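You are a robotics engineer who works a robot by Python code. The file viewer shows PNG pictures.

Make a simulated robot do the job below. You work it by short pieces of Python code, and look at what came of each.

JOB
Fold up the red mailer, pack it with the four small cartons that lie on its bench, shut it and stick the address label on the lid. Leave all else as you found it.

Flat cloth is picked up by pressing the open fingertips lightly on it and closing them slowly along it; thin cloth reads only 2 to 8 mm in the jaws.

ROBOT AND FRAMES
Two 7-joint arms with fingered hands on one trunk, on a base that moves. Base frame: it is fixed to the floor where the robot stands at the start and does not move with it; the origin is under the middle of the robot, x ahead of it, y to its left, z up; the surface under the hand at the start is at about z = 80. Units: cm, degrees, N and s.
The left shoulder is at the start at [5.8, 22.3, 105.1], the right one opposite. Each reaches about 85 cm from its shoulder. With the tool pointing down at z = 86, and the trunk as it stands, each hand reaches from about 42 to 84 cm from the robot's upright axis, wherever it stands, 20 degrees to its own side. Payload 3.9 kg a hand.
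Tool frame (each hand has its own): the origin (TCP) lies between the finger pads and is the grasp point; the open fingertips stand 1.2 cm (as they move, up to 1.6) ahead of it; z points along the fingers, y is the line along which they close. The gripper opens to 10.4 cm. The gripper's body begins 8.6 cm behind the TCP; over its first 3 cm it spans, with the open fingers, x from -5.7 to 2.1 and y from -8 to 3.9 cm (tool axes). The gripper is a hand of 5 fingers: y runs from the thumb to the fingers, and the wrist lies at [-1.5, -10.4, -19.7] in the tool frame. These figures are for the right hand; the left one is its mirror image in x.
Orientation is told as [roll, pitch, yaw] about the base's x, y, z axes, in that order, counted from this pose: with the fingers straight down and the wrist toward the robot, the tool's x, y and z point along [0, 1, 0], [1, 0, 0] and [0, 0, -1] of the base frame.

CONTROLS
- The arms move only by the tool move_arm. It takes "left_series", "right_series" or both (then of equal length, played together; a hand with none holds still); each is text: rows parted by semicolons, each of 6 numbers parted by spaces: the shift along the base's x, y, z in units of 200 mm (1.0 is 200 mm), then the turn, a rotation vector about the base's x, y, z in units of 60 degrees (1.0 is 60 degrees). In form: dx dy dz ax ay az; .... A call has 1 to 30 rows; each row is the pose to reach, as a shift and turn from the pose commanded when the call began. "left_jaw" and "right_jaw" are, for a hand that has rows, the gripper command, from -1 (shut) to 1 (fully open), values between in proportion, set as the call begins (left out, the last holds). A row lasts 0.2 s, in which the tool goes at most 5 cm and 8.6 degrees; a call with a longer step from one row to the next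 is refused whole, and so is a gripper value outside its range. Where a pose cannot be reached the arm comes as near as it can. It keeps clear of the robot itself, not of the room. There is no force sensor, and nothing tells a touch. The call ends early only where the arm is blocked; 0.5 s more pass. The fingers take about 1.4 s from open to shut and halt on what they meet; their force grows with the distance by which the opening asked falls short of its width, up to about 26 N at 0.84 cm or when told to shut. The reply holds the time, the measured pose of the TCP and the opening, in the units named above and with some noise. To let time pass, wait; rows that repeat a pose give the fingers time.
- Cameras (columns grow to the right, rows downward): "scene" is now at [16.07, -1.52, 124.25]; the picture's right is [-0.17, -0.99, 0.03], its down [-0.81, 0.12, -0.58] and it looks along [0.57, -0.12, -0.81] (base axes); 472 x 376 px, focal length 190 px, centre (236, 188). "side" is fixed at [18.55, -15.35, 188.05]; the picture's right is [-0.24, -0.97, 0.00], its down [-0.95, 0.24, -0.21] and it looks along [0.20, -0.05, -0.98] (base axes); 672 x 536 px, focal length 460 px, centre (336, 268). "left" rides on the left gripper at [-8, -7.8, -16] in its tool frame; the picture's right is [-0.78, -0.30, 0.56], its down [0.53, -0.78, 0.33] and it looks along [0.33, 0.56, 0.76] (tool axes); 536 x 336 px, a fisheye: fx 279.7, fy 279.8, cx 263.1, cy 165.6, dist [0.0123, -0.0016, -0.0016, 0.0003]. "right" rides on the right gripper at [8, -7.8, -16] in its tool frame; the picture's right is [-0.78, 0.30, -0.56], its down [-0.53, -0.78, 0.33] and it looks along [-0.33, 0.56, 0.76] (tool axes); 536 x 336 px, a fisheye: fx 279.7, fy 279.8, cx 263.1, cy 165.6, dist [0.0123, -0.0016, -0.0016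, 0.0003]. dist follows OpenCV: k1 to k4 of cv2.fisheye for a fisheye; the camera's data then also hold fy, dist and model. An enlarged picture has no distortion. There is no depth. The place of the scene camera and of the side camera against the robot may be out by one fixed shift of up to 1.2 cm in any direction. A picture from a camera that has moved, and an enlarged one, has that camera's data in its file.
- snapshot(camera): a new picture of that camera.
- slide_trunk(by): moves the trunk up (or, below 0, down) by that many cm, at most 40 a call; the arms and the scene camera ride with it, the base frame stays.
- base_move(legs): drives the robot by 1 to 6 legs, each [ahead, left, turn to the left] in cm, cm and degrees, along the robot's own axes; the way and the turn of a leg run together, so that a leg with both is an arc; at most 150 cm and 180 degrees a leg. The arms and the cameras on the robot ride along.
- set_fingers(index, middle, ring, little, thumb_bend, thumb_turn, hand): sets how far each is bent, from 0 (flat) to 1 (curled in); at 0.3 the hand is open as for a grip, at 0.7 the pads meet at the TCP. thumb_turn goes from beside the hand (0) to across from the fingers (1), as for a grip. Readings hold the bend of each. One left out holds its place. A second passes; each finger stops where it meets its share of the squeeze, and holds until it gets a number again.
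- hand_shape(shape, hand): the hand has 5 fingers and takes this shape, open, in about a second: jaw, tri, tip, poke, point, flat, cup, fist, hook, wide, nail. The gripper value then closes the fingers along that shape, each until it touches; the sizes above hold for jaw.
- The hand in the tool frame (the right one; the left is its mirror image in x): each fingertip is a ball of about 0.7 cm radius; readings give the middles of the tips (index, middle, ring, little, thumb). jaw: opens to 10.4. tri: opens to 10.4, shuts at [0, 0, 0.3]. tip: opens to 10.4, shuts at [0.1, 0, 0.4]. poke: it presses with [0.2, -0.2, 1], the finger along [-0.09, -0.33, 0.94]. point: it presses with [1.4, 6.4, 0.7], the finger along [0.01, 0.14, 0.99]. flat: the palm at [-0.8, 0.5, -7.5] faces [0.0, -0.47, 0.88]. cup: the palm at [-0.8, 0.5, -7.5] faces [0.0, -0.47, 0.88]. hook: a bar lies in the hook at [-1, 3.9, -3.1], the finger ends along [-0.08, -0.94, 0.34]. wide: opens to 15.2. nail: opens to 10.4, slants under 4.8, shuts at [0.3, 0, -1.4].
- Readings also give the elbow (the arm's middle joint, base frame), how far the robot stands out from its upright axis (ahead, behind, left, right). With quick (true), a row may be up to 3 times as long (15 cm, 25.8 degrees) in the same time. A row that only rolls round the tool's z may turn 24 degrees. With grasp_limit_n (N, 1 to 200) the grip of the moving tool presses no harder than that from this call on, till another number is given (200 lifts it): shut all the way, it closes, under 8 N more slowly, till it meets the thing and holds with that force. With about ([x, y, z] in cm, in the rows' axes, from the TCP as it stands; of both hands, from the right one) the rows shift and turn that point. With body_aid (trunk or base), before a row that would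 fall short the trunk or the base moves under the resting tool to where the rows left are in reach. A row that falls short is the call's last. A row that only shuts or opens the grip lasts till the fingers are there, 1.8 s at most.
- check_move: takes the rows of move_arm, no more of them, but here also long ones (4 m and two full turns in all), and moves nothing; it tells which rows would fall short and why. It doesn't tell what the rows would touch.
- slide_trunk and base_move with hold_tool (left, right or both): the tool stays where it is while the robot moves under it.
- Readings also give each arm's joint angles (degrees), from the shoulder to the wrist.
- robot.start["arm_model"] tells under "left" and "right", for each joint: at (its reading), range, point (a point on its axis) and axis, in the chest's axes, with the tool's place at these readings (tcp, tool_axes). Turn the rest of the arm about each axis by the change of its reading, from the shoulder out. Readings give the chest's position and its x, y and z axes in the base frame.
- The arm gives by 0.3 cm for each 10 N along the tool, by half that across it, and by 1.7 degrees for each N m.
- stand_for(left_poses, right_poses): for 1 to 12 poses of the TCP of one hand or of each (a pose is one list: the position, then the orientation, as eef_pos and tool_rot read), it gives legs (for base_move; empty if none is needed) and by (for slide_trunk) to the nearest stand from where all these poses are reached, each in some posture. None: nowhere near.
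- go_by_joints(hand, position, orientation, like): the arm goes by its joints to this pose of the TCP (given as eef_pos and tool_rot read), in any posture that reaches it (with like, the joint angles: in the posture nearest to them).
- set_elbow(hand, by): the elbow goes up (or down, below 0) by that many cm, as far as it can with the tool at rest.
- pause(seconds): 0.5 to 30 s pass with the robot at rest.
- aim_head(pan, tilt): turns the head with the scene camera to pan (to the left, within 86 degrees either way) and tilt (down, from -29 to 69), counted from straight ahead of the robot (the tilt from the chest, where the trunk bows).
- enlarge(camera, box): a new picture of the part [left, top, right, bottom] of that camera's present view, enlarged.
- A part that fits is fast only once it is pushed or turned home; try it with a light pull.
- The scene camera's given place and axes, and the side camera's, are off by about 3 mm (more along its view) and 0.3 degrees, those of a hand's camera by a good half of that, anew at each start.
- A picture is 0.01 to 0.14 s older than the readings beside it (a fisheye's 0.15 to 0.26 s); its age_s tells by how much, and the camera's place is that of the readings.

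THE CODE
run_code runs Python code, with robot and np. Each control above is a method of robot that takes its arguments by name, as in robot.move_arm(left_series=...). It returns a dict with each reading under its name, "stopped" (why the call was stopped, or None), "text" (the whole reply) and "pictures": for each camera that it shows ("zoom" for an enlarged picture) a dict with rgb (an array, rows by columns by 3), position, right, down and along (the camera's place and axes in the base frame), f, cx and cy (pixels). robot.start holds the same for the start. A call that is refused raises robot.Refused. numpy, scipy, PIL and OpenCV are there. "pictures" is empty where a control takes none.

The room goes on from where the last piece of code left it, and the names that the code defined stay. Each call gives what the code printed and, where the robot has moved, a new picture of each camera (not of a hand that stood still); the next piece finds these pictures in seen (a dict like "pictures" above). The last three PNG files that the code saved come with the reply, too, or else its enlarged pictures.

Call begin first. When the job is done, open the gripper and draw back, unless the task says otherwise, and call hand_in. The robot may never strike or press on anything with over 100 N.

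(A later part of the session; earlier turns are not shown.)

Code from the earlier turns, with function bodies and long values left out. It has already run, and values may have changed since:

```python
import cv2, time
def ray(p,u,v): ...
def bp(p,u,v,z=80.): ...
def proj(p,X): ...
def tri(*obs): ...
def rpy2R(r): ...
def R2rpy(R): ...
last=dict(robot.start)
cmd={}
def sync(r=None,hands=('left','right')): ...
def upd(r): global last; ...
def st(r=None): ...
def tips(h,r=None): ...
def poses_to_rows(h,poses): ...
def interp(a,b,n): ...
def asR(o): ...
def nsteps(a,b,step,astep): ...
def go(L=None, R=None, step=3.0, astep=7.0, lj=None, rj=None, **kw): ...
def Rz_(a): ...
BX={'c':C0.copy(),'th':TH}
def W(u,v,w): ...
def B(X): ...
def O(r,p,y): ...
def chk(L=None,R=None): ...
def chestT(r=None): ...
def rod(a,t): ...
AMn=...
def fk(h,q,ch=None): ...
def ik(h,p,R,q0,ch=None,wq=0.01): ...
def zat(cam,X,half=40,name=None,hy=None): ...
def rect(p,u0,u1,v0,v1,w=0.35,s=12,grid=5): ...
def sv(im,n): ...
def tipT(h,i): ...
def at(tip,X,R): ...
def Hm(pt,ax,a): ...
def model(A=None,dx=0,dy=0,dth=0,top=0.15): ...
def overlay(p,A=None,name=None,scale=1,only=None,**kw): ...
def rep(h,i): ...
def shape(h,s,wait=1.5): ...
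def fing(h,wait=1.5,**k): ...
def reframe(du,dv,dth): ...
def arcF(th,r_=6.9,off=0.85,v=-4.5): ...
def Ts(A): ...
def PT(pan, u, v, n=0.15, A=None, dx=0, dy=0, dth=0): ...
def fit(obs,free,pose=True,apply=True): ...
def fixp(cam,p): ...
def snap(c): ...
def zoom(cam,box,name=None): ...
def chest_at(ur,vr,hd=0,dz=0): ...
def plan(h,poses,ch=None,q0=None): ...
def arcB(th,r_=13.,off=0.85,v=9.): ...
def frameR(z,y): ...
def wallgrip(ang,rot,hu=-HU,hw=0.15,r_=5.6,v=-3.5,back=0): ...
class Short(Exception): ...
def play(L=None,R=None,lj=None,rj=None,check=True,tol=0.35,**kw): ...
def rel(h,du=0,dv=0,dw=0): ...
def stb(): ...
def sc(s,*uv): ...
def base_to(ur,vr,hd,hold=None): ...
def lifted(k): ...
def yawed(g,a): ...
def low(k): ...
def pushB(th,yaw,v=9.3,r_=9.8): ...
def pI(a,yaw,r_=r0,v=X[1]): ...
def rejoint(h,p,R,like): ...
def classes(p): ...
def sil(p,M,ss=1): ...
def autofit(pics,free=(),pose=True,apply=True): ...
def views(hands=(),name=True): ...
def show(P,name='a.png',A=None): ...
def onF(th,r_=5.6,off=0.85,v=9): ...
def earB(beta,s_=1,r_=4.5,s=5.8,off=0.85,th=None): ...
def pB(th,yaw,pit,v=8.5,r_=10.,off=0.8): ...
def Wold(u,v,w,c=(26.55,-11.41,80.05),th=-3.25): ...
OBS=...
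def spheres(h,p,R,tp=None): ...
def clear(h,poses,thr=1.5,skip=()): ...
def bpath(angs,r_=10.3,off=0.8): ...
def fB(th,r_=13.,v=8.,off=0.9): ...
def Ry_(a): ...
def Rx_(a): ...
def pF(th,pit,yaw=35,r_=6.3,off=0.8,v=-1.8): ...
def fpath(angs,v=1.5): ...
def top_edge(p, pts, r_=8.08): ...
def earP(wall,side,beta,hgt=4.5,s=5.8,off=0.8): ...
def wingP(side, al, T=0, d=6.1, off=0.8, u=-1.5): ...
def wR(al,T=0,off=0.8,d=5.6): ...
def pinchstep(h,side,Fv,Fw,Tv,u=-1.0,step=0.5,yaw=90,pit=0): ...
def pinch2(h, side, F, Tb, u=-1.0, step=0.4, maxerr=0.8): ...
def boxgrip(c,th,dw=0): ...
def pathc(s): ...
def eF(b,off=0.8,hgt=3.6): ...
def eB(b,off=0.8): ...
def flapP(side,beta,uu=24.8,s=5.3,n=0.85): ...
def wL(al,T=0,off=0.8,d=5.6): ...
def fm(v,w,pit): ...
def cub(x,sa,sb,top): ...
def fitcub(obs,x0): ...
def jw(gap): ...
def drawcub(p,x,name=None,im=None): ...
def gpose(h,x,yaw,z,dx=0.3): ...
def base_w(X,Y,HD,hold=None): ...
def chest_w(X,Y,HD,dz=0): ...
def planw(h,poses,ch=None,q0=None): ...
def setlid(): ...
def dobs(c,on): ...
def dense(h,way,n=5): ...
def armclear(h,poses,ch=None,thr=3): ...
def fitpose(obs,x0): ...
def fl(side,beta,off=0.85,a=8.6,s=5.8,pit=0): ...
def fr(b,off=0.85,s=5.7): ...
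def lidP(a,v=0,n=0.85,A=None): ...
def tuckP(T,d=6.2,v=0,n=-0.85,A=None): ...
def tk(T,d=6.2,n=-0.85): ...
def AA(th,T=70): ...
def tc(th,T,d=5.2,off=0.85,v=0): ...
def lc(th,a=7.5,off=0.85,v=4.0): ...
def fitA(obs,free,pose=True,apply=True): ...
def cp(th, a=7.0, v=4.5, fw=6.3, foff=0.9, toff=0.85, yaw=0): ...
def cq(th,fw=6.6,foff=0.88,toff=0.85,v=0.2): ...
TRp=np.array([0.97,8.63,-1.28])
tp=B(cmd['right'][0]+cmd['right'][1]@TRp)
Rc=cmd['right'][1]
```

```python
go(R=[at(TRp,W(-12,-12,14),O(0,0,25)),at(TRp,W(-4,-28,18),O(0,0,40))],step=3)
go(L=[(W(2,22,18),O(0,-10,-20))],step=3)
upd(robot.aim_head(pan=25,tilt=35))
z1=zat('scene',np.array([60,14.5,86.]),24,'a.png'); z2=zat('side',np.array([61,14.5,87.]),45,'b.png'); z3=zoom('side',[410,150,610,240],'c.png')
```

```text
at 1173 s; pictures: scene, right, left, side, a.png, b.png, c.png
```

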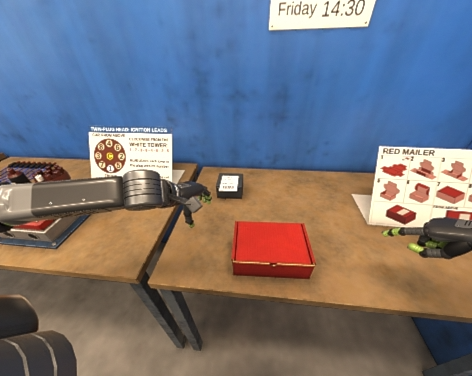

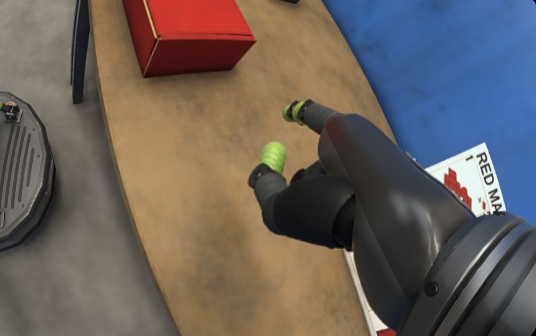

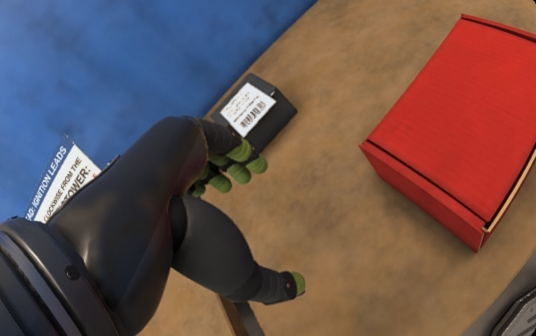

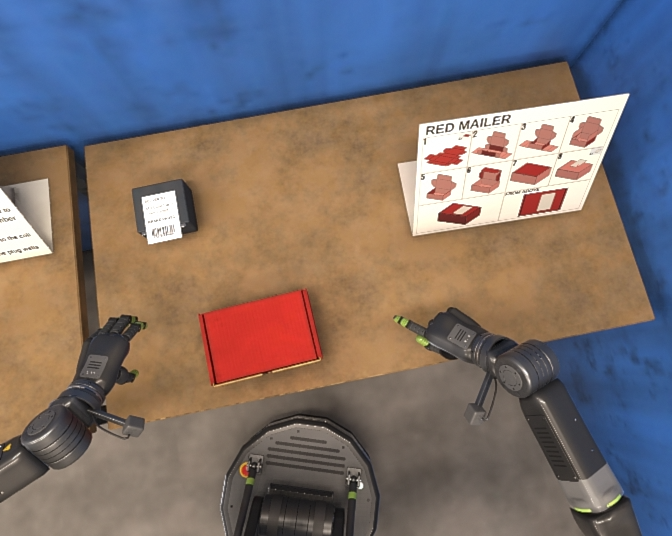

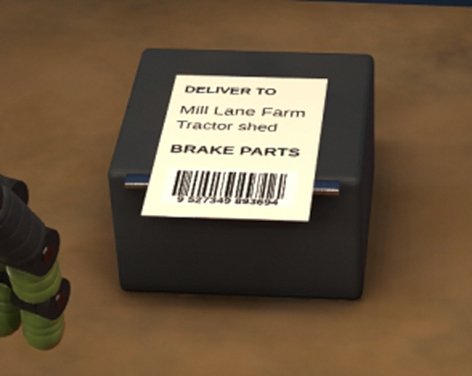

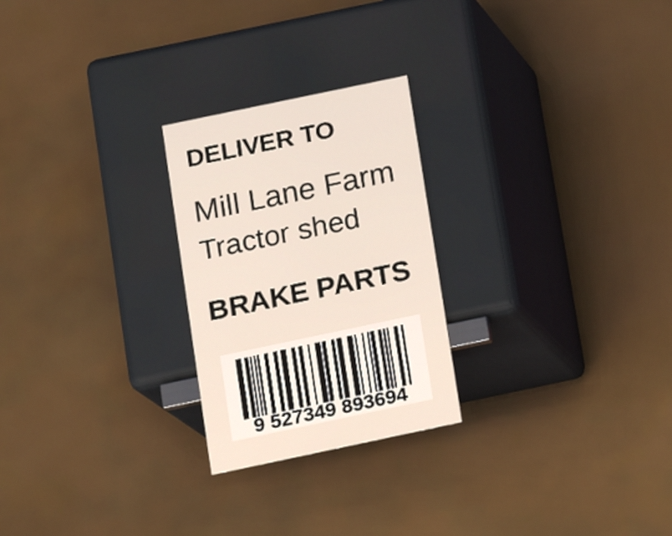

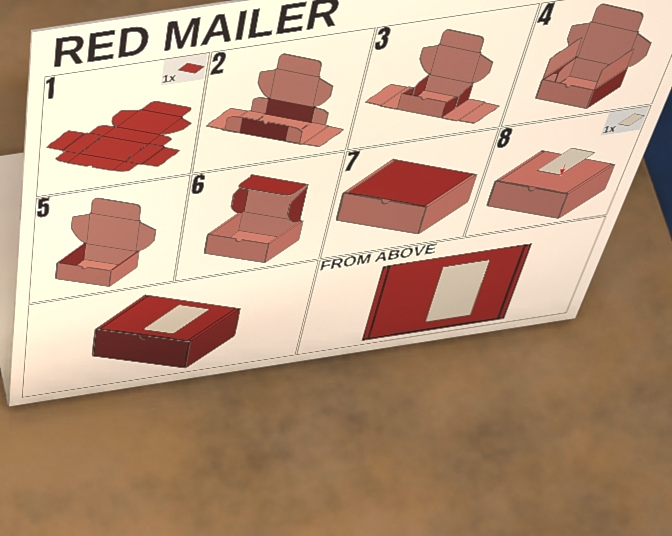

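```python
LB=[]
for a_,b_ in zip([(175,75),(329,79),(309,221),(141,216)],[(162,125),(407,75),(462,421),(212,474)]):
    X,e=tri((z1,*a_),(z2,*b_)); LB.append(X); print(X,e)
print('bar',tri((z1,125,187),(z2,163,407)),tri((z1,339,192),(z2,491,340)))
for hh in ('left','right'): print([ (j_['range']) for j_ in robot.start['arm_model'][hh]['joints']] if 'joints' in robot.start['arm_model'][hh] else robot.start['arm_model'][hh].keys())
def palmup(yaw,tilt=0):
    z_=Rz_(yaw)@np.array([np.cos(np.radians(tilt)),0,-np.sin(np.radians(tilt))]); y_=Rz_(yaw)@np.array([-np.sin(np.radians(tilt)),0,-np.cos(np.radians(tilt))])
    return np.column_stack([np.cross(y_,z_),y_,z_])
pk=np.array([56.6,14.8,88.05]); pl2=W(-4.3,0,10.8)
for hh in ('left','right'):
    poses=[list(map(float,pk))+list(map(float,R2rpy(palmup(-3)))),list(map(float,pl2))+list(map(float,R2rpy(palmup(-1,14))))]
    r=robot.stand_for(**{hh+'_poses':poses}); print(hh,poses,r['text'][-300:])
```

```text
[67.02 18.23 87.93] [0.09, 0.09]
[66.7  10.52 88.1 ] [0.04, 0.04]
[55.36 10.86 88.01] [0.05, 0.05]
[55.61 18.49 87.89] [0.04, 0.04]
bar (array([58.15, 19.65, 87.6 ]), [0.01, 0.01]) (array([57.72,  9.6 , 87.87]), [0.06, 0.06])
dict_keys(['at', 'range', 'point', 'axis', 'slides', 'tcp', 'tool_axes'])
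dict_keys(['at', 'range', 'point', 'axis', 'slides', 'tcp', 'tool_axes'])
solution.py:74: UserWarning: Gimbal lock detected. Setting third angle to zero since it is not possible to uniquely determine all angles.
left [[56.6, 14.8, 88.05, -176.99999999999997, 90.0, 0.0], [25.25903122420594, -1.4736053142372951, 90.85, 0.0, 76.0, 179.0]] legs: []
by: 0.0
right [[56.6, 14.8, 88.05, -176.99999999999997, 90.0, 0.0], [25.25903122420594, -1.4736053142372951, 90.85, 0.0, 76.0, 179.0]] legs: [[0.0, 30.0, 0.0], [0.0, 0.0, 15.0]]
by: 0.0
at 1173 s; pictures: scene, side
```

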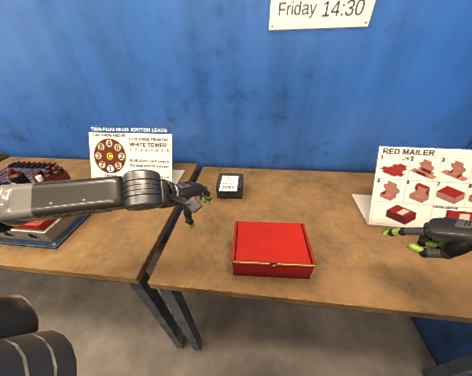

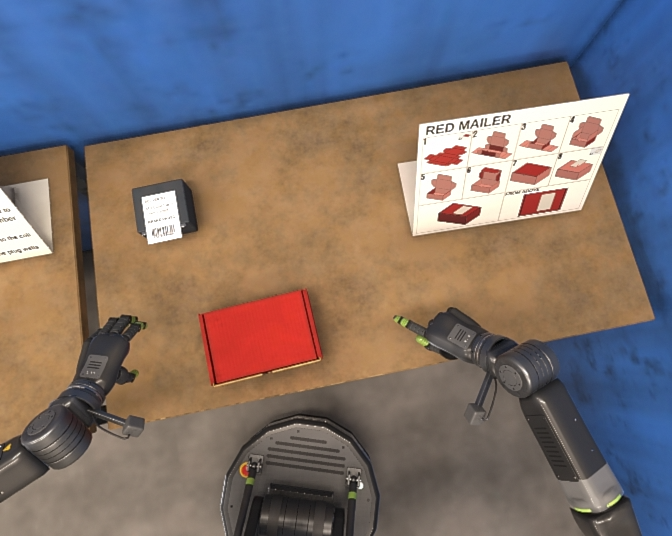

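```python
print(AMn['left']['rng'].tolist())
rng=np.random.default_rng(0)
def ikall(h,p,R,ch=None,n=40):
    m=AMn[h]; out=[]
    for i in range(n):
        q0=rng.uniform(m['rng'][:,0]+5,m['rng'][:,1]-5); q,e=ik(h,p,R,q0,ch,wq=0.0005)
        if e<0.1:
            mg=np.min(np.r_[q-m['rng'][:,0],m['rng'][:,1]-q]); _,_,J,_=fk(h,q,ch); out.append((mg,q,J[3]))
    return sorted(out,key=lambda t:-t[0])
for nm,(p_,R_) in dict(pick=(pk,palmup(-2)),place=(pl2,palmup(-1,14))).items():
    print(nm)
    for mg,q,el in ikall('left',p_,R_)[:8]: print('  margin %.0f'%mg,q.round(0),'elbow',el.round(0))
print(last['robot x, y, heading'])
```

```text
[[-66.0, 170.0], [-23.0, 147.0], [-147.0, 147.0], [2.0, 144.0], [-164.0, 164.0], [-115.0, 115.0], [-172.0, 172.0]]
pick
  margin 58 [  53.   40.  -59.   78.   14.  -57. -114.] elbow [ 17.  37. 101.]
  margin 53 [ 74.  44. -94.  78.  22. -52. -94.] elbow [ 20.  37. 109.]
  margin 52 [ 74.  44. -95.  78.  23. -52. -94.] elbow [ 20.  37. 109.]
  margin 40 [  40.   30.  -32.   78.    5.  -60. -132.] elbow [14. 33. 95.]
  margin 26 [  35.   19.  -16.   78.   -2.  -60. -146.] elbow [11. 29. 92.]
  margin 11 [  89.   40. -120.   78. -153.   47.  101.] elbow [ 22.  35. 114.]
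  margin 8 [  79.   43. -103.   78. -156.   50.   91.] elbow [ 21.  37. 111.]
  margin 5 [ 100.   32. -142.   78. -150.   40.  118.] elbow [ 23.  31. 119.]
place
  margin 26 [ 101.   14. -120.  118.   52.  -87.  -46.] elbow [ 22.  20. 120.]
  margin 25 [  97.   15. -116.  118. -130.   90.  131.] elbow [ 23.  21. 118.]
  margin 21 [ 107.   10. -126.  118.   56.  -80.  -42.] elbow [ 21.  18. 124.]
  margin 20 [  92.   18. -111.  118. -133.   95.  127.] elbow [ 23.  22. 116.]
  margin 18 [  88.   19. -107.  118. -136.   97.  124.] elbow [ 23.  23. 114.]
  margin 16 [  86.   20. -106.  118.   43.  -99.  -57.] elbow [ 23.  23. 113.]
  margin 12 [  79.   21.  -99.  118. -141.  103.  117.] elbow [ 22.  24. 109.]
  margin 12 [  79.   21.  -99.  118. -141.  103.  117.] elbow [ 22.  24. 109.]
[-20.06, 6.04, -21.9]
at 1173 s; pictures: none, as the robot has not moved
```

```python
import warnings; warnings.filterwarnings('ignore')
Ru=palmup(-1.7)
go(L=[(np.array([40,24,106.]),rpy2R([0,-15,-15]))],lj=jw(2.6),step=3); stb()
rejoint('left',np.array([47,21,103.]),Ru,[60,42,-70,85,17,-55,-107])
print(last['left_tool_rot'],np.round(cmd['left'][1]-Ru,2))
way=[(np.array([48.5,15.5,94.]),Ru),(np.array([51,14.5,88.6]),Ru)]
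OBS['box']=(W(0,0,4.2),Rz_(BX['th']),np.array([8.2,12.1,4.3]))
armclear('left',dense('left',way))
```

```text
left tcp [10.1 25.7 25.8] rpy [ -0. -15. -14.] wr [-4. 31. 42.] el [-22.  55.  39.] q [ 125.   82. -115.  118.   58.  -58.   53.]
right tcp [-10.1 -34.3  16.8] rpy [-0.  0. 40.] wr [-17. -42.  36.] el [-47. -46.  36.] q [ 90.  58. -87.  90. 108. -59. -34.]
robot [-49.7   7.   -0. ] hd -21.3 chest z 117.04 t 1174.3
q [  66.   64.  -64.  114.   31.  -76. -109.] 0.01
left tcp [17.2 22.7 22.9] rpy [158.  90. -24.] wr [-3. 22. 33.] el [-16.  49.  30.] q [  67.   64.  -64.  115.   31.  -76. -109.]
right tcp [-10.1 -34.4  16.8] rpy [-0.  0. 40.] wr [-17. -42.  36.] el [-47. -46.  36.] q [ 92.  58. -90.  91. 110. -58. -34.]
robot [-49.7   7.   -0. ] hd -21.3 chest z 116.64 t 1178.1
[157.5, 89.7, -24.3] [[-0.  0. -0.]
 [ 0. -0. -0.]
 [ 0.  0.  0.]]
left arm: {}
left clearance issues: {('palm', 'box'): (1.5, 6), ('palm2', 'box'): (0.4, 9), ('palm', 'table'): (2.7, 9)}
at 1178 s; pictures: scene, left, side
```

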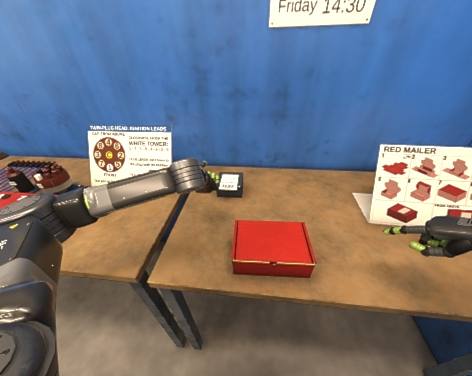

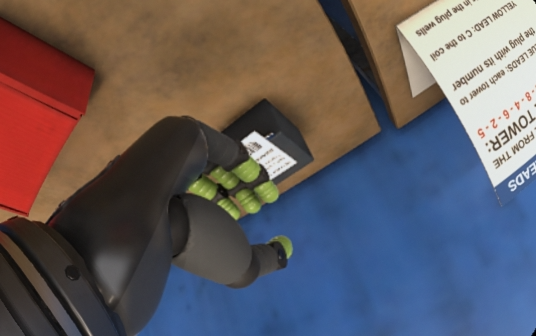

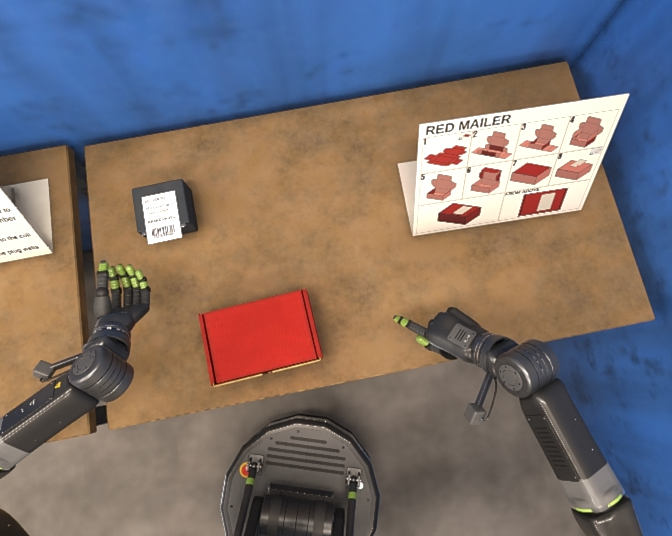

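```python
way=[(np.array([51.5,16,95.]),Ru),(np.array([52.5,14.8,91.]),Ru),(np.array([52.5,14.7,88.1]),Ru)]
armclear('left',dense('left',way)); go(L=way,step=1.5); print(tips('left'),last['left_finger_gap'])
pl=zat('left',np.array([58,14.6,88.]),75,'a.png')
im=np.ascontiguousarray(pl['rgb']).copy(); cv2.polylines(im,[(proj(pl,np.array(LB))*8).astype(np.int32)],True,(0,255,255),1,cv2.LINE_AA,3); sv(im,'b.png')
zs=zat('side',np.array([57,14.5,87.]),45,'c.png')
```

```text
left arm: {}
left clearance issues: {('tip1', 'label'): (1.7, 11), ('tip0', 'label'): (1.8, 11), ('tip2', 'label'): (2.1, 11), ('palm2', 'box'): (1.5, 14), ('palm', 'table'): (2.2, 14), ('tip4', 'label'): (2.5, 14)}
[[52.94 15.28 86.13]
 [52.94 13.71 86.09]
 [52.46 11.9  86.04]
 [51.19 10.44 85.87]
 [52.89 14.69 90.25]] 2.54
at 1181 s; pictures: scene, left, side, a.png, b.png, c.png
```

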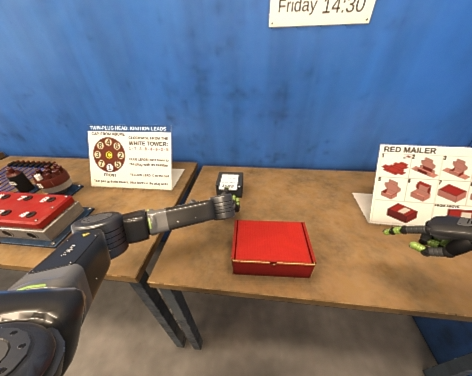

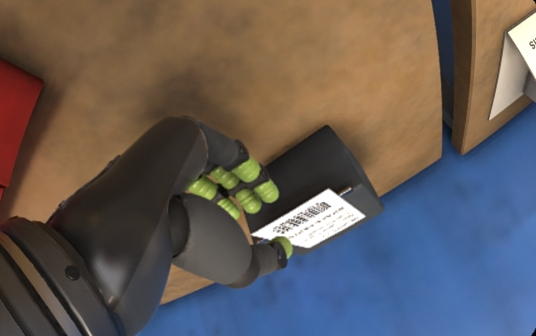

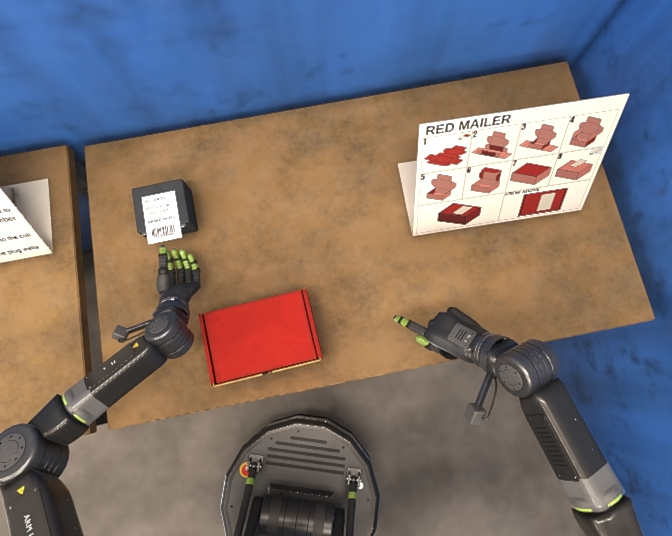

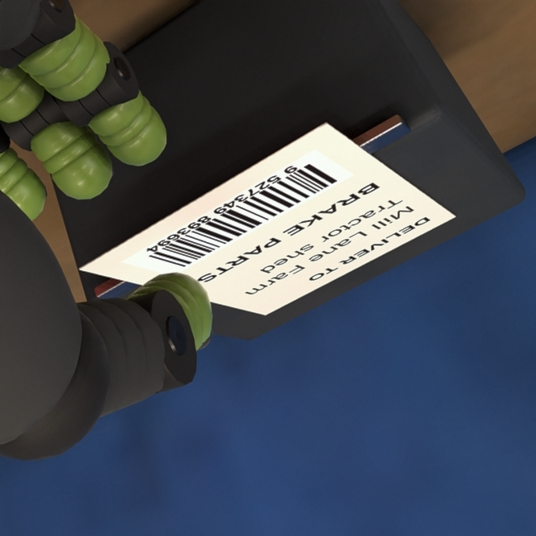

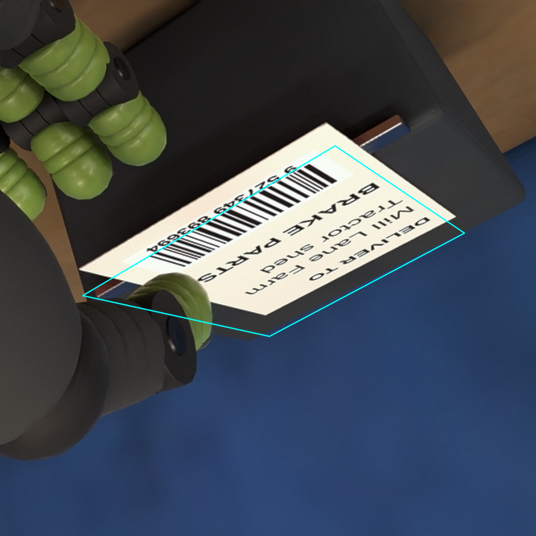

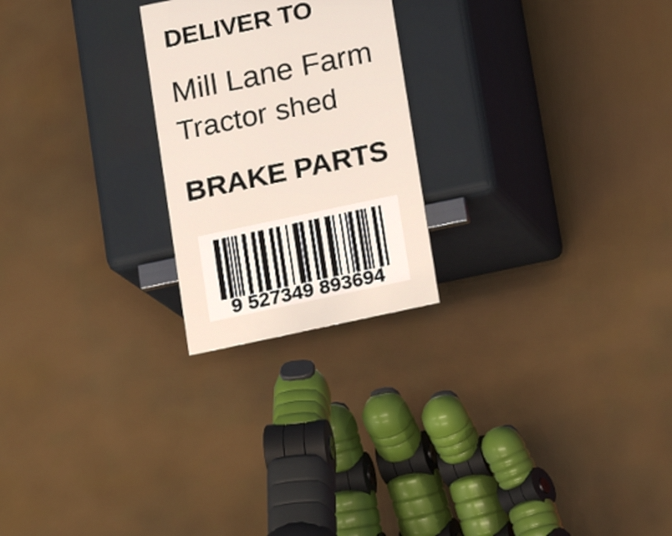

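```python
LB2=[]
for a_,b_ in zip([(455,216),(264,315),(80,269),(328,123)],[(162,125),(407,75),(462,421),(212,474)]):
    X,e=tri((pl,*a_),(z2,*b_)); LB2.append(X); print(X,e)
print('bar',tri((pl,404,121),(z2,163,407)))
im=np.ascontiguousarray(pl['rgb']).copy(); im2=np.ascontiguousarray(zs['rgb']).copy()
for t in tips('left'):
    for I_,p_ in ((im,pl),(im2,zs)):
        c=proj(p_,t)[0]; r_=0.7*p_['f']/np.dot(t-np.array(p_['position']),p_['along']); cv2.circle(I_,(int(c[0]),int(c[1])),int(r_),(0,255,255),1,cv2.LINE_AA)
sv(im,'a.png'); sv(im2,'b.png')
```

```text
[67.27 18.27 87.29] [0.08, 0.08]
[66.99 10.6  87.33] [0.09, 0.09]
[55.55 10.95 87.3 ] [0.06, 0.06]
[55.79 18.61 87.27] [0.06, 0.06]
bar (array([58.31, 19.76, 87.14]), [0.05, 0.05])
at 1181 s; pictures: a.png, b.png
```

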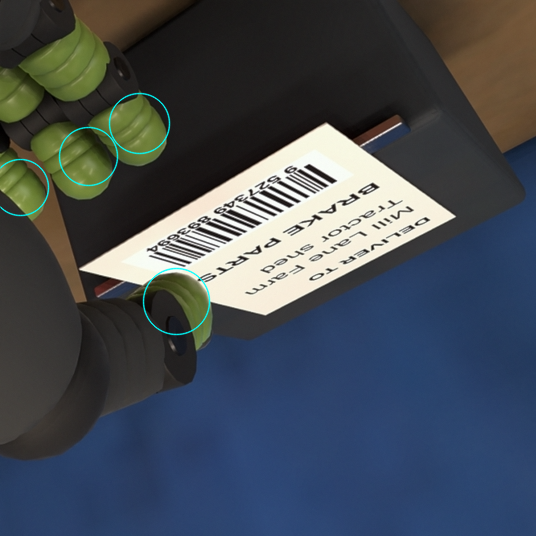

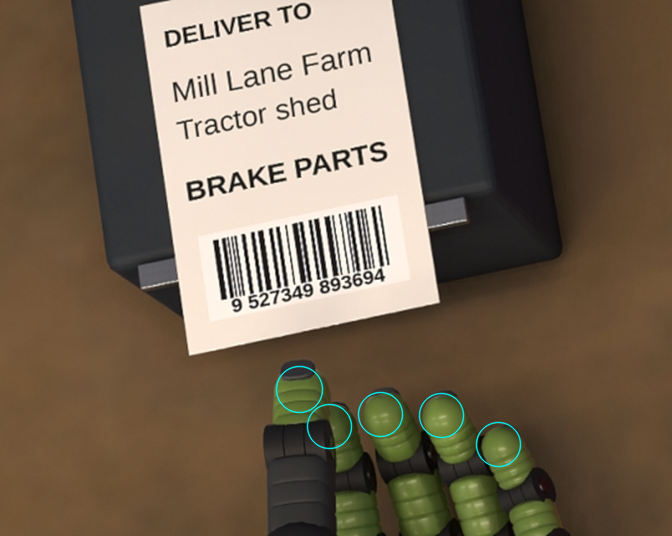

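```python
Ru=palmup(-1.9)
go(L=[(np.array([52.8,14.85,87.17]),Ru)],step=0.6); go(L=[(np.array([56.3,14.76,87.17]),Ru)],step=0.5); print(last['left_eef_pos'],tips('left'))
pl=zat('left',np.array([58,14.6,87.]),60,'a.png'); zs=zat('side',np.array([58,14.5,87.]),45,'c.png'); zat('scene',np.array([58,14.5,87.]),24,'b.png');
```

```text
[56.26, 14.68, 87.2] [[56.64 15.24 85.19]
 [56.64 13.67 85.16]
 [56.15 11.86 85.11]
 [54.88 10.4  84.95]
 [56.6  14.65 89.32]]
at 1184 s; pictures: scene, left, side, a.png, c.png, b.png
```

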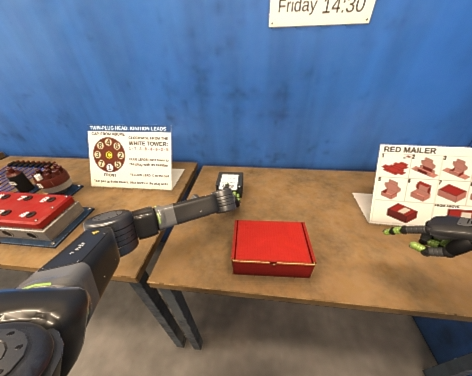

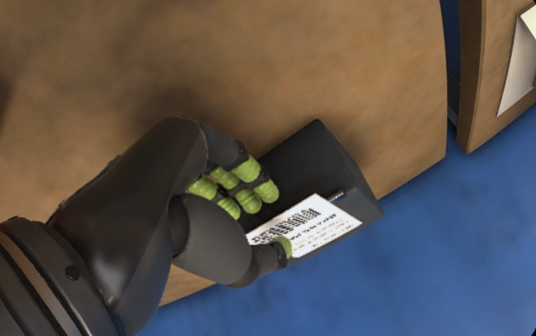

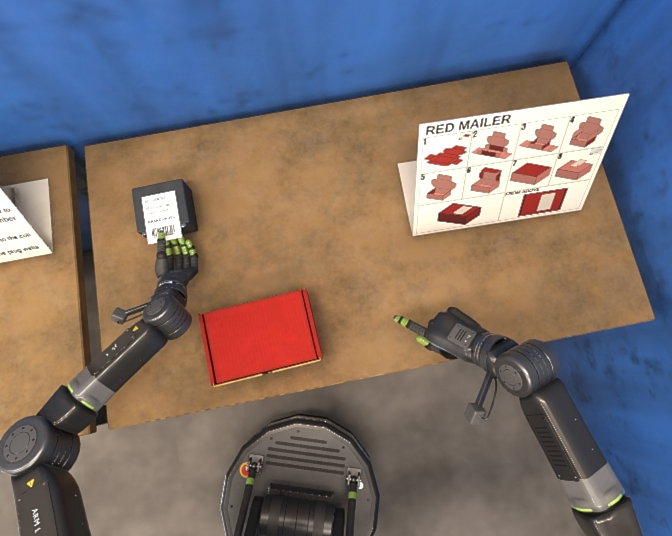

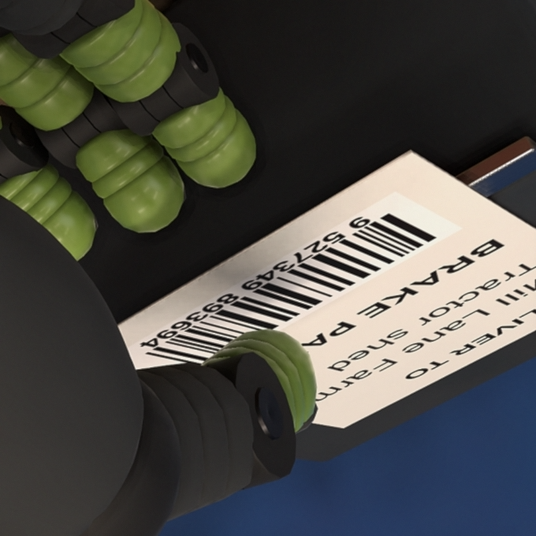

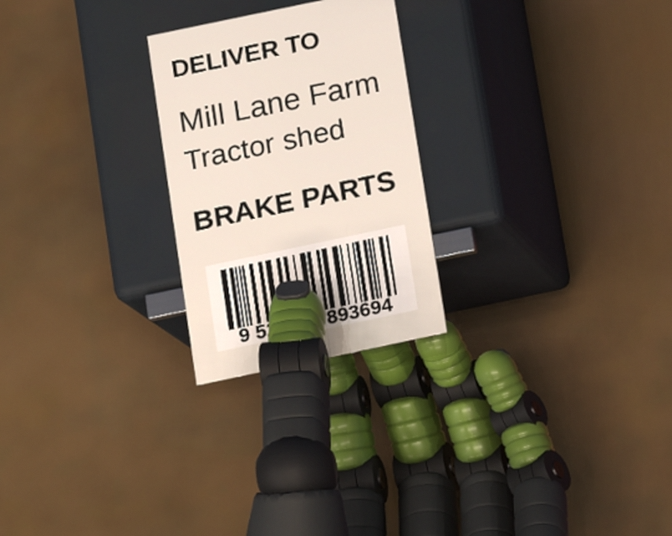

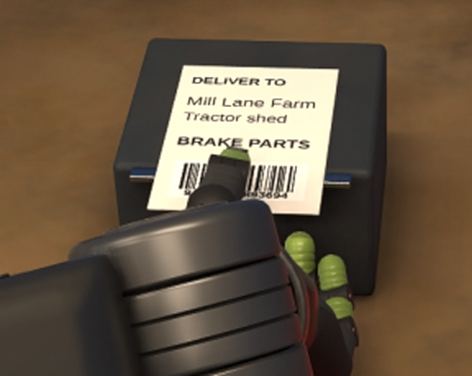

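```python
go(L=[(np.array([56.4,14.76,87.17]),Ru)],lj=jw(0.6),step=0.5,grasp_limit_n=8); upd(robot.pause(seconds=0.8)); print(last['left_eef_pos'],tips('left'),last['left_bend'],last['left_finger_gap'])
pl=zat('left',np.array([57,14.6,87.]),45,'a.png'); zs=zat('side',np.array([58,14.5,87.]),45,'c.png')
```

```text
[56.36, 14.72, 87.09] [[56.74 15.32 86.38]
 [56.73 13.58 86.26]
 [56.4  11.88 86.71]
 [55.1  10.47 86.61]
 [56.57 14.71 88.27]] [0.7, 0.69, 0.71, 0.71, 0.66, 1.0] 0.64
at 1186 s; pictures: scene, left, side, a.png, c.png
```

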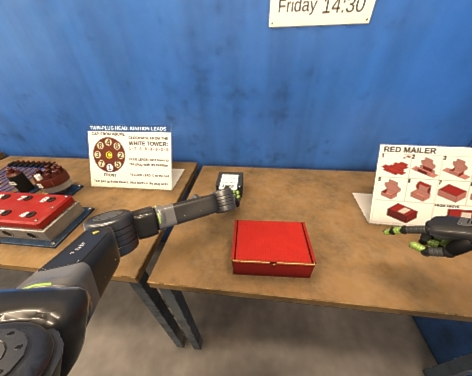

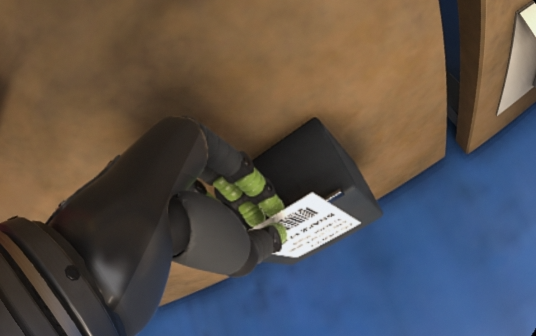

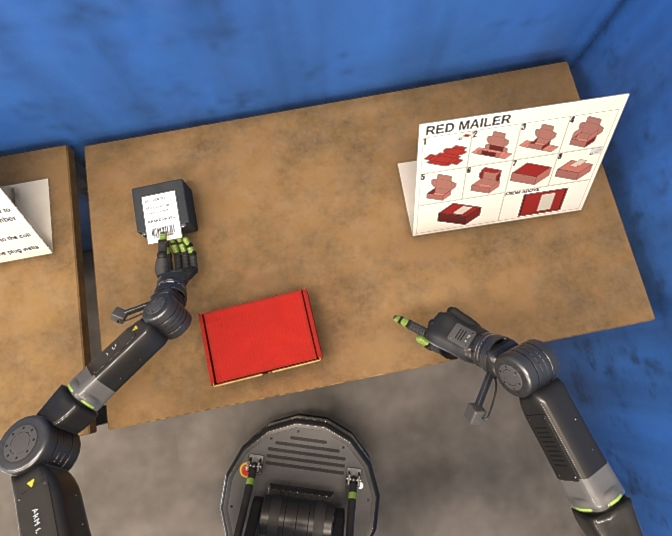

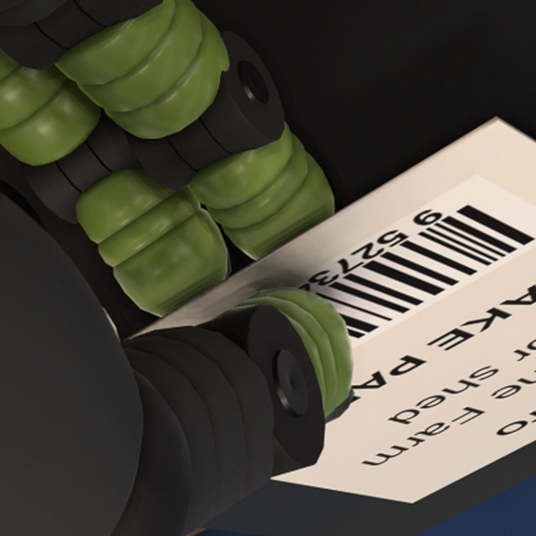

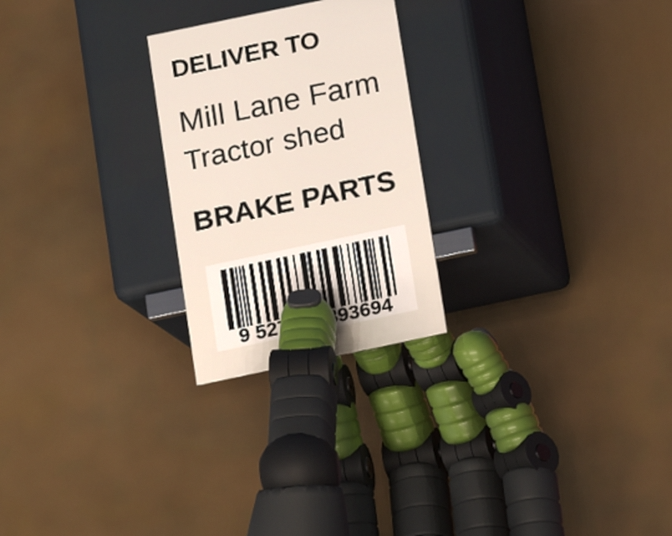

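```python
go(L=(None,None),grasp_limit_n=14)
fing('left',0.5,ring=0.58,little=0.58)
fing('left',0.8,index=0.78,middle=0.78,thumb_bend=0.78)
print(last['left_eef_pos'],tips('left'),last['left_finger_gap'])
pl=zat('left',np.array([58,14.6,87.]),70,'a.png'); zs=zat('side',np.array([60,14.5,87.]),45,'c.png')
```

```text
left [0.68, 0.68, 0.57, 0.57, 0.68, 1.0] [[-0.64, 1.01, 0.46], [1.07, 1.0, 0.4], [2.83, 2.43, 0.02], [4.28, 2.61, -1.15], [0.05, -1.1, 0.31]]
left [0.71, 0.71, 0.57, 0.57, 0.67, 1.0] [[-0.59, 0.42, 0.15], [1.08, 0.39, 0.11], [2.83, 2.43, 0.02], [4.28, 2.61, -1.15], [-0.06, -0.59, 0.08]]
[56.53, 14.58, 87.47] [[56.7  15.16 87.05]
 [56.61 13.5  87.08]
 [56.46 11.74 85.05]
 [55.25 10.33 84.87]
 [56.61 14.64 88.06]] 0.0
at 1190 s; pictures: scene, left, side, a.png, c.png
```

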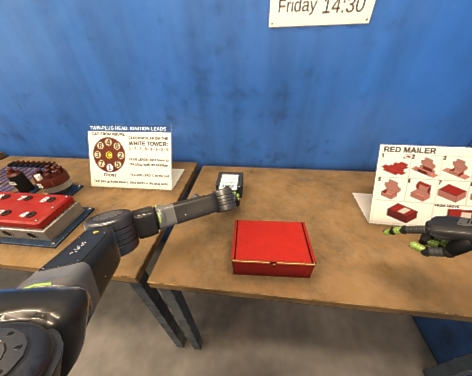

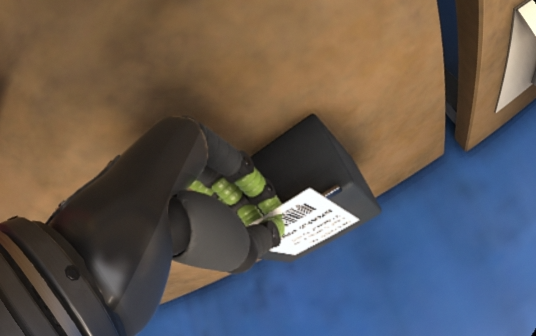

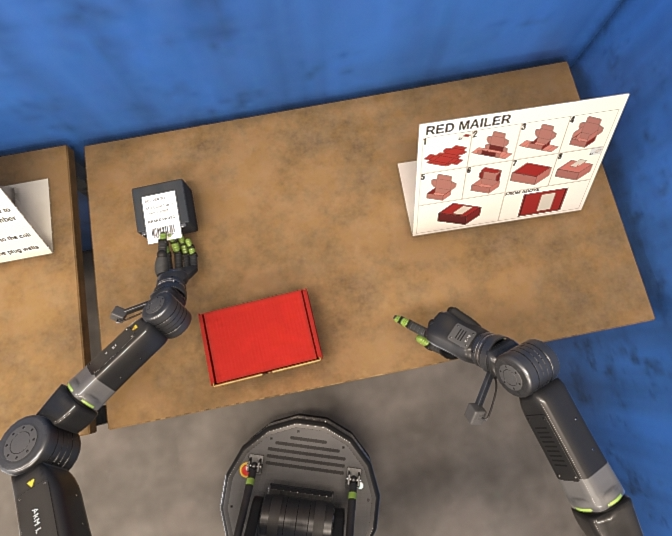

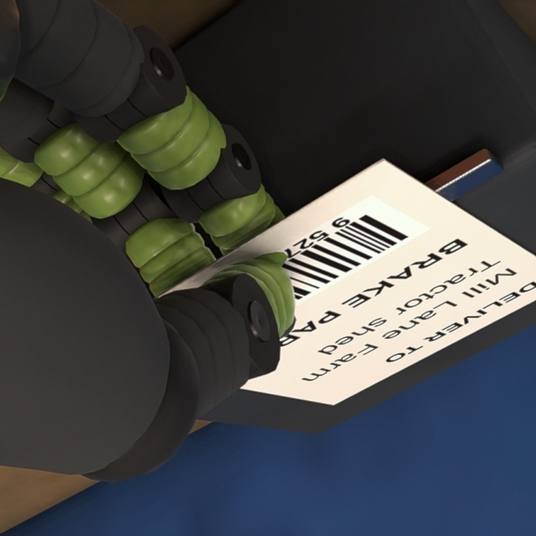

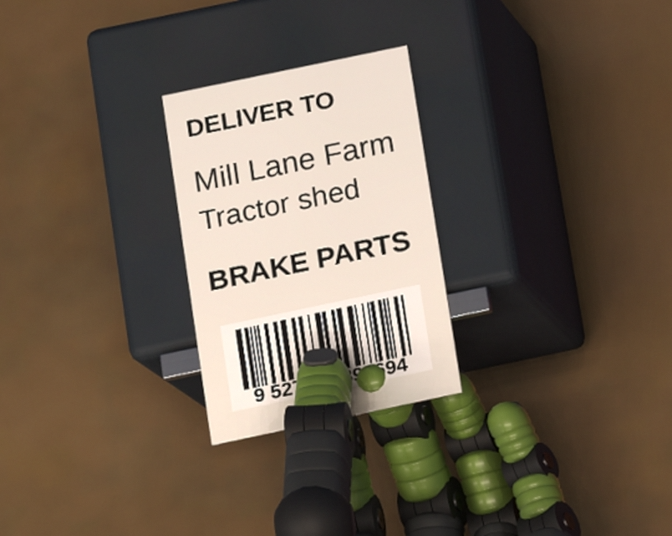

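```python
import inspect
go(L=(np.array([56.4,14.76,87.9]),None),step=0.4); stb()
zat('side',np.array([60,14.6,87.5]),40,'a.png'); zat('scene',np.array([60,14.6,87.5]),35,'b.png'); zat('left',np.array([59,14.6,87.5]),110,'c.png')
```

```text
left tcp [26.7 16.5  7.9] rpy [  19.   90. -162.] wr [ 7. 15. 18.] el [-11.  39.  23.] q [  60.   43.  -71.   79.   17.  -57. -107.]
right tcp [-10.  -34.4  16.7] rpy [ 0.  0. 40.] wr [-17. -42.  36.] el [-47. -47.  36.] q [ 92.  58. -90.  91. 110. -58. -34.]
robot [-49.7   7.   -0. ] hd -21.3 chest z 116.64 t 1190.8
at 1191 s; pictures: scene, left, side, a.png, b.png, c.png
```

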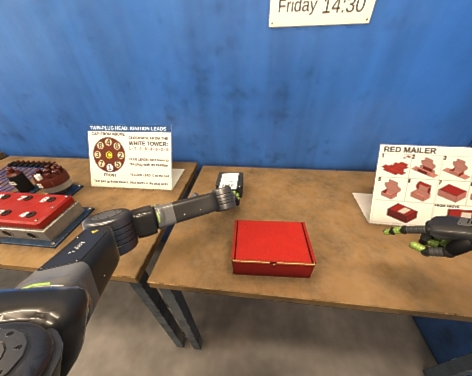

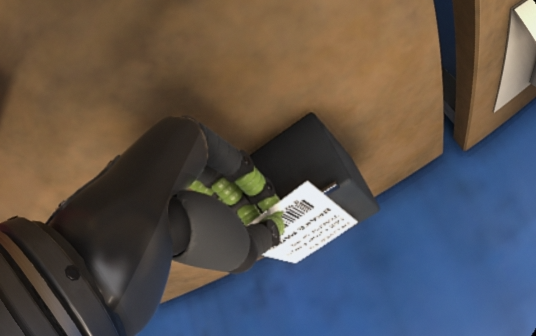

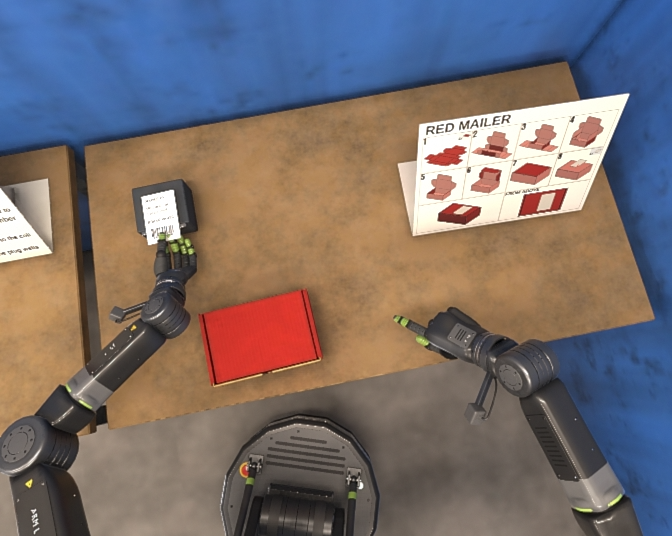

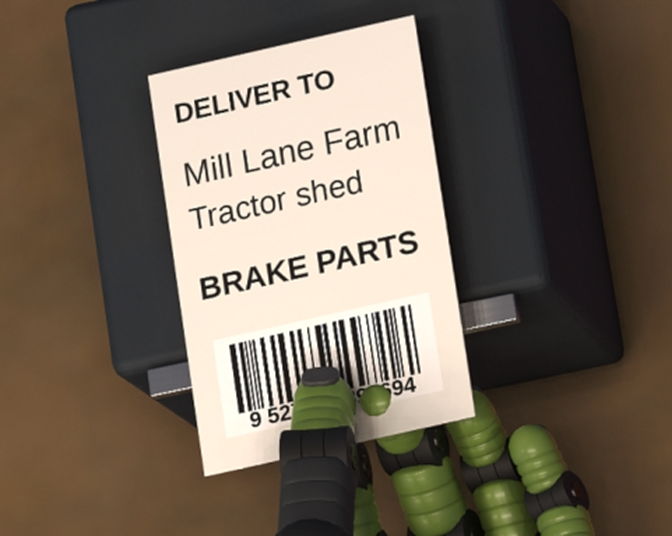

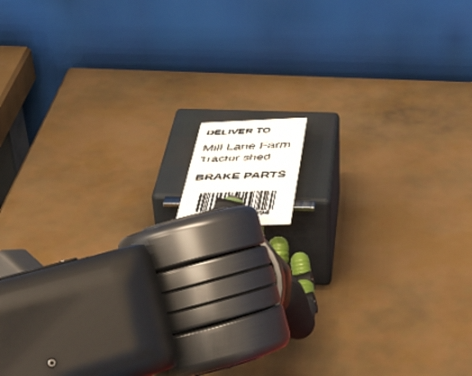

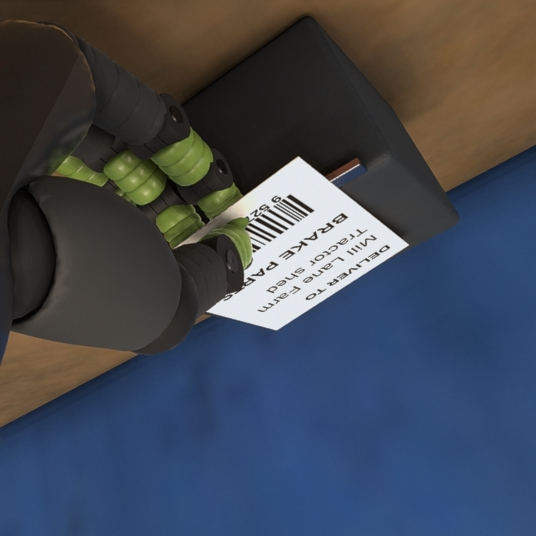

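```python
go(L=(np.array([55.6,14.79,88.8]),None),step=0.3); stb()
print(last['left_eef_pos'],last['left_fingertips'])
pa=zat('side',np.array([60,14.6,87.5]),40,'a.png'); pb=zat('scene',np.array([60,14.6,87.5]),35,'b.png'); pc=zat('left',np.array([59,14.6,87.5]),110,'c.png')
```

```text
left tcp [25.8 16.5  8.8] rpy [  22.   90. -159.] wr [ 6. 15. 19.] el [-12.  40.  24.] q [  60.   44.  -70.   83.   18.  -59. -106.]
right tcp [-10.  -34.4  16.7] rpy [ 0.  0. 40.] wr [-17. -42.  36.] el [-47. -47.  36.] q [ 92.  58. -90.  91. 110. -58. -34.]
robot [-49.7   7.   -0. ] hd -21.3 chest z 116.64 t 1192.1
[55.53, 14.72, 88.82] [[-0.55, 0.61, 0.24], [1.08, 0.39, 0.11], [2.83, 2.43, 0.02], [4.28, 2.61, -1.15], [-0.09, -0.54, 0.03]]
at 1192 s; pictures: scene, left, side, a.png, b.png, c.png
```

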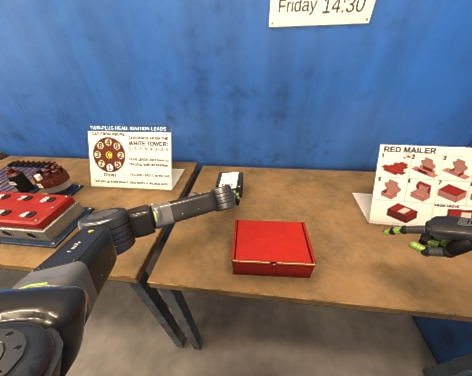

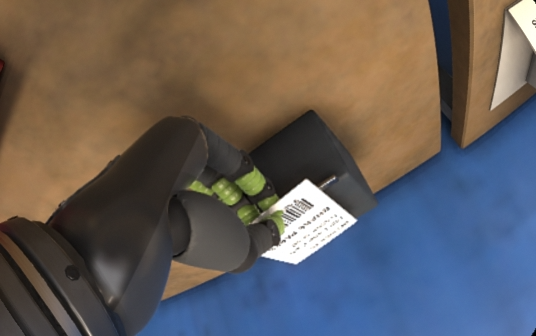

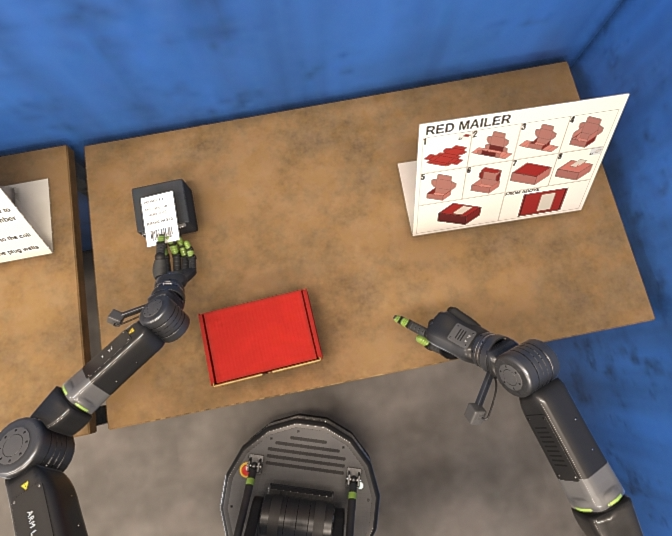

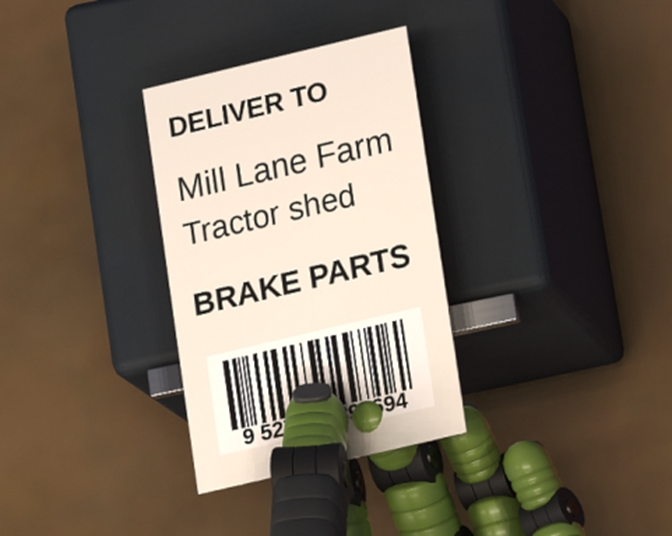

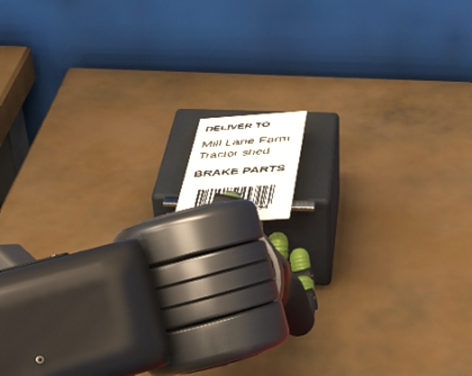

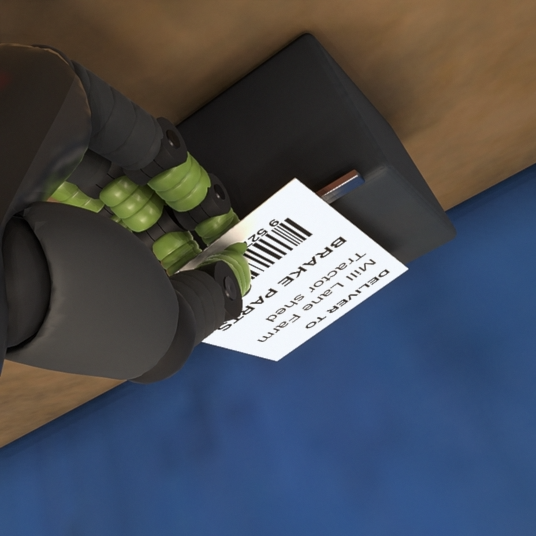

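```python
go(L=(np.array([55.0,14.8,93.]),None),step=0.6); stb()
print(last['left_eef_pos'],last['left_fingertips'])
X=np.array([59.5,14.6,93])
pa=zat('side',X,40,'a.png'); pb=zat('scene',X,35,'b.png'); pc=zat('left',X,110,'c.png')
```

```text
left tcp [25.3 16.6 13. ] rpy [  30.   90. -151.] wr [ 6. 15. 24.] el [-12.  40.  25.] q [  63.   46.  -69.   88.   21.  -64. -109.]
right tcp [-10.1 -34.4  16.7] rpy [ 0.  0. 40.] wr [-17. -42.  36.] el [-47. -47.  36.] q [ 92.  58. -90.  91. 110. -58. -34.]
robot [-49.7   7.   -0. ] hd -21.3 chest z 116.64 t 1194.1
[55.08, 14.82, 93.06] [[-0.55, 0.61, 0.24], [1.08, 0.39, 0.11], [2.83, 2.43, 0.02], [4.28, 2.61, -1.15], [-0.19, -0.49, 0.13]]
at 1194 s; pictures: scene, left, side, a.png, b.png, c.png
```

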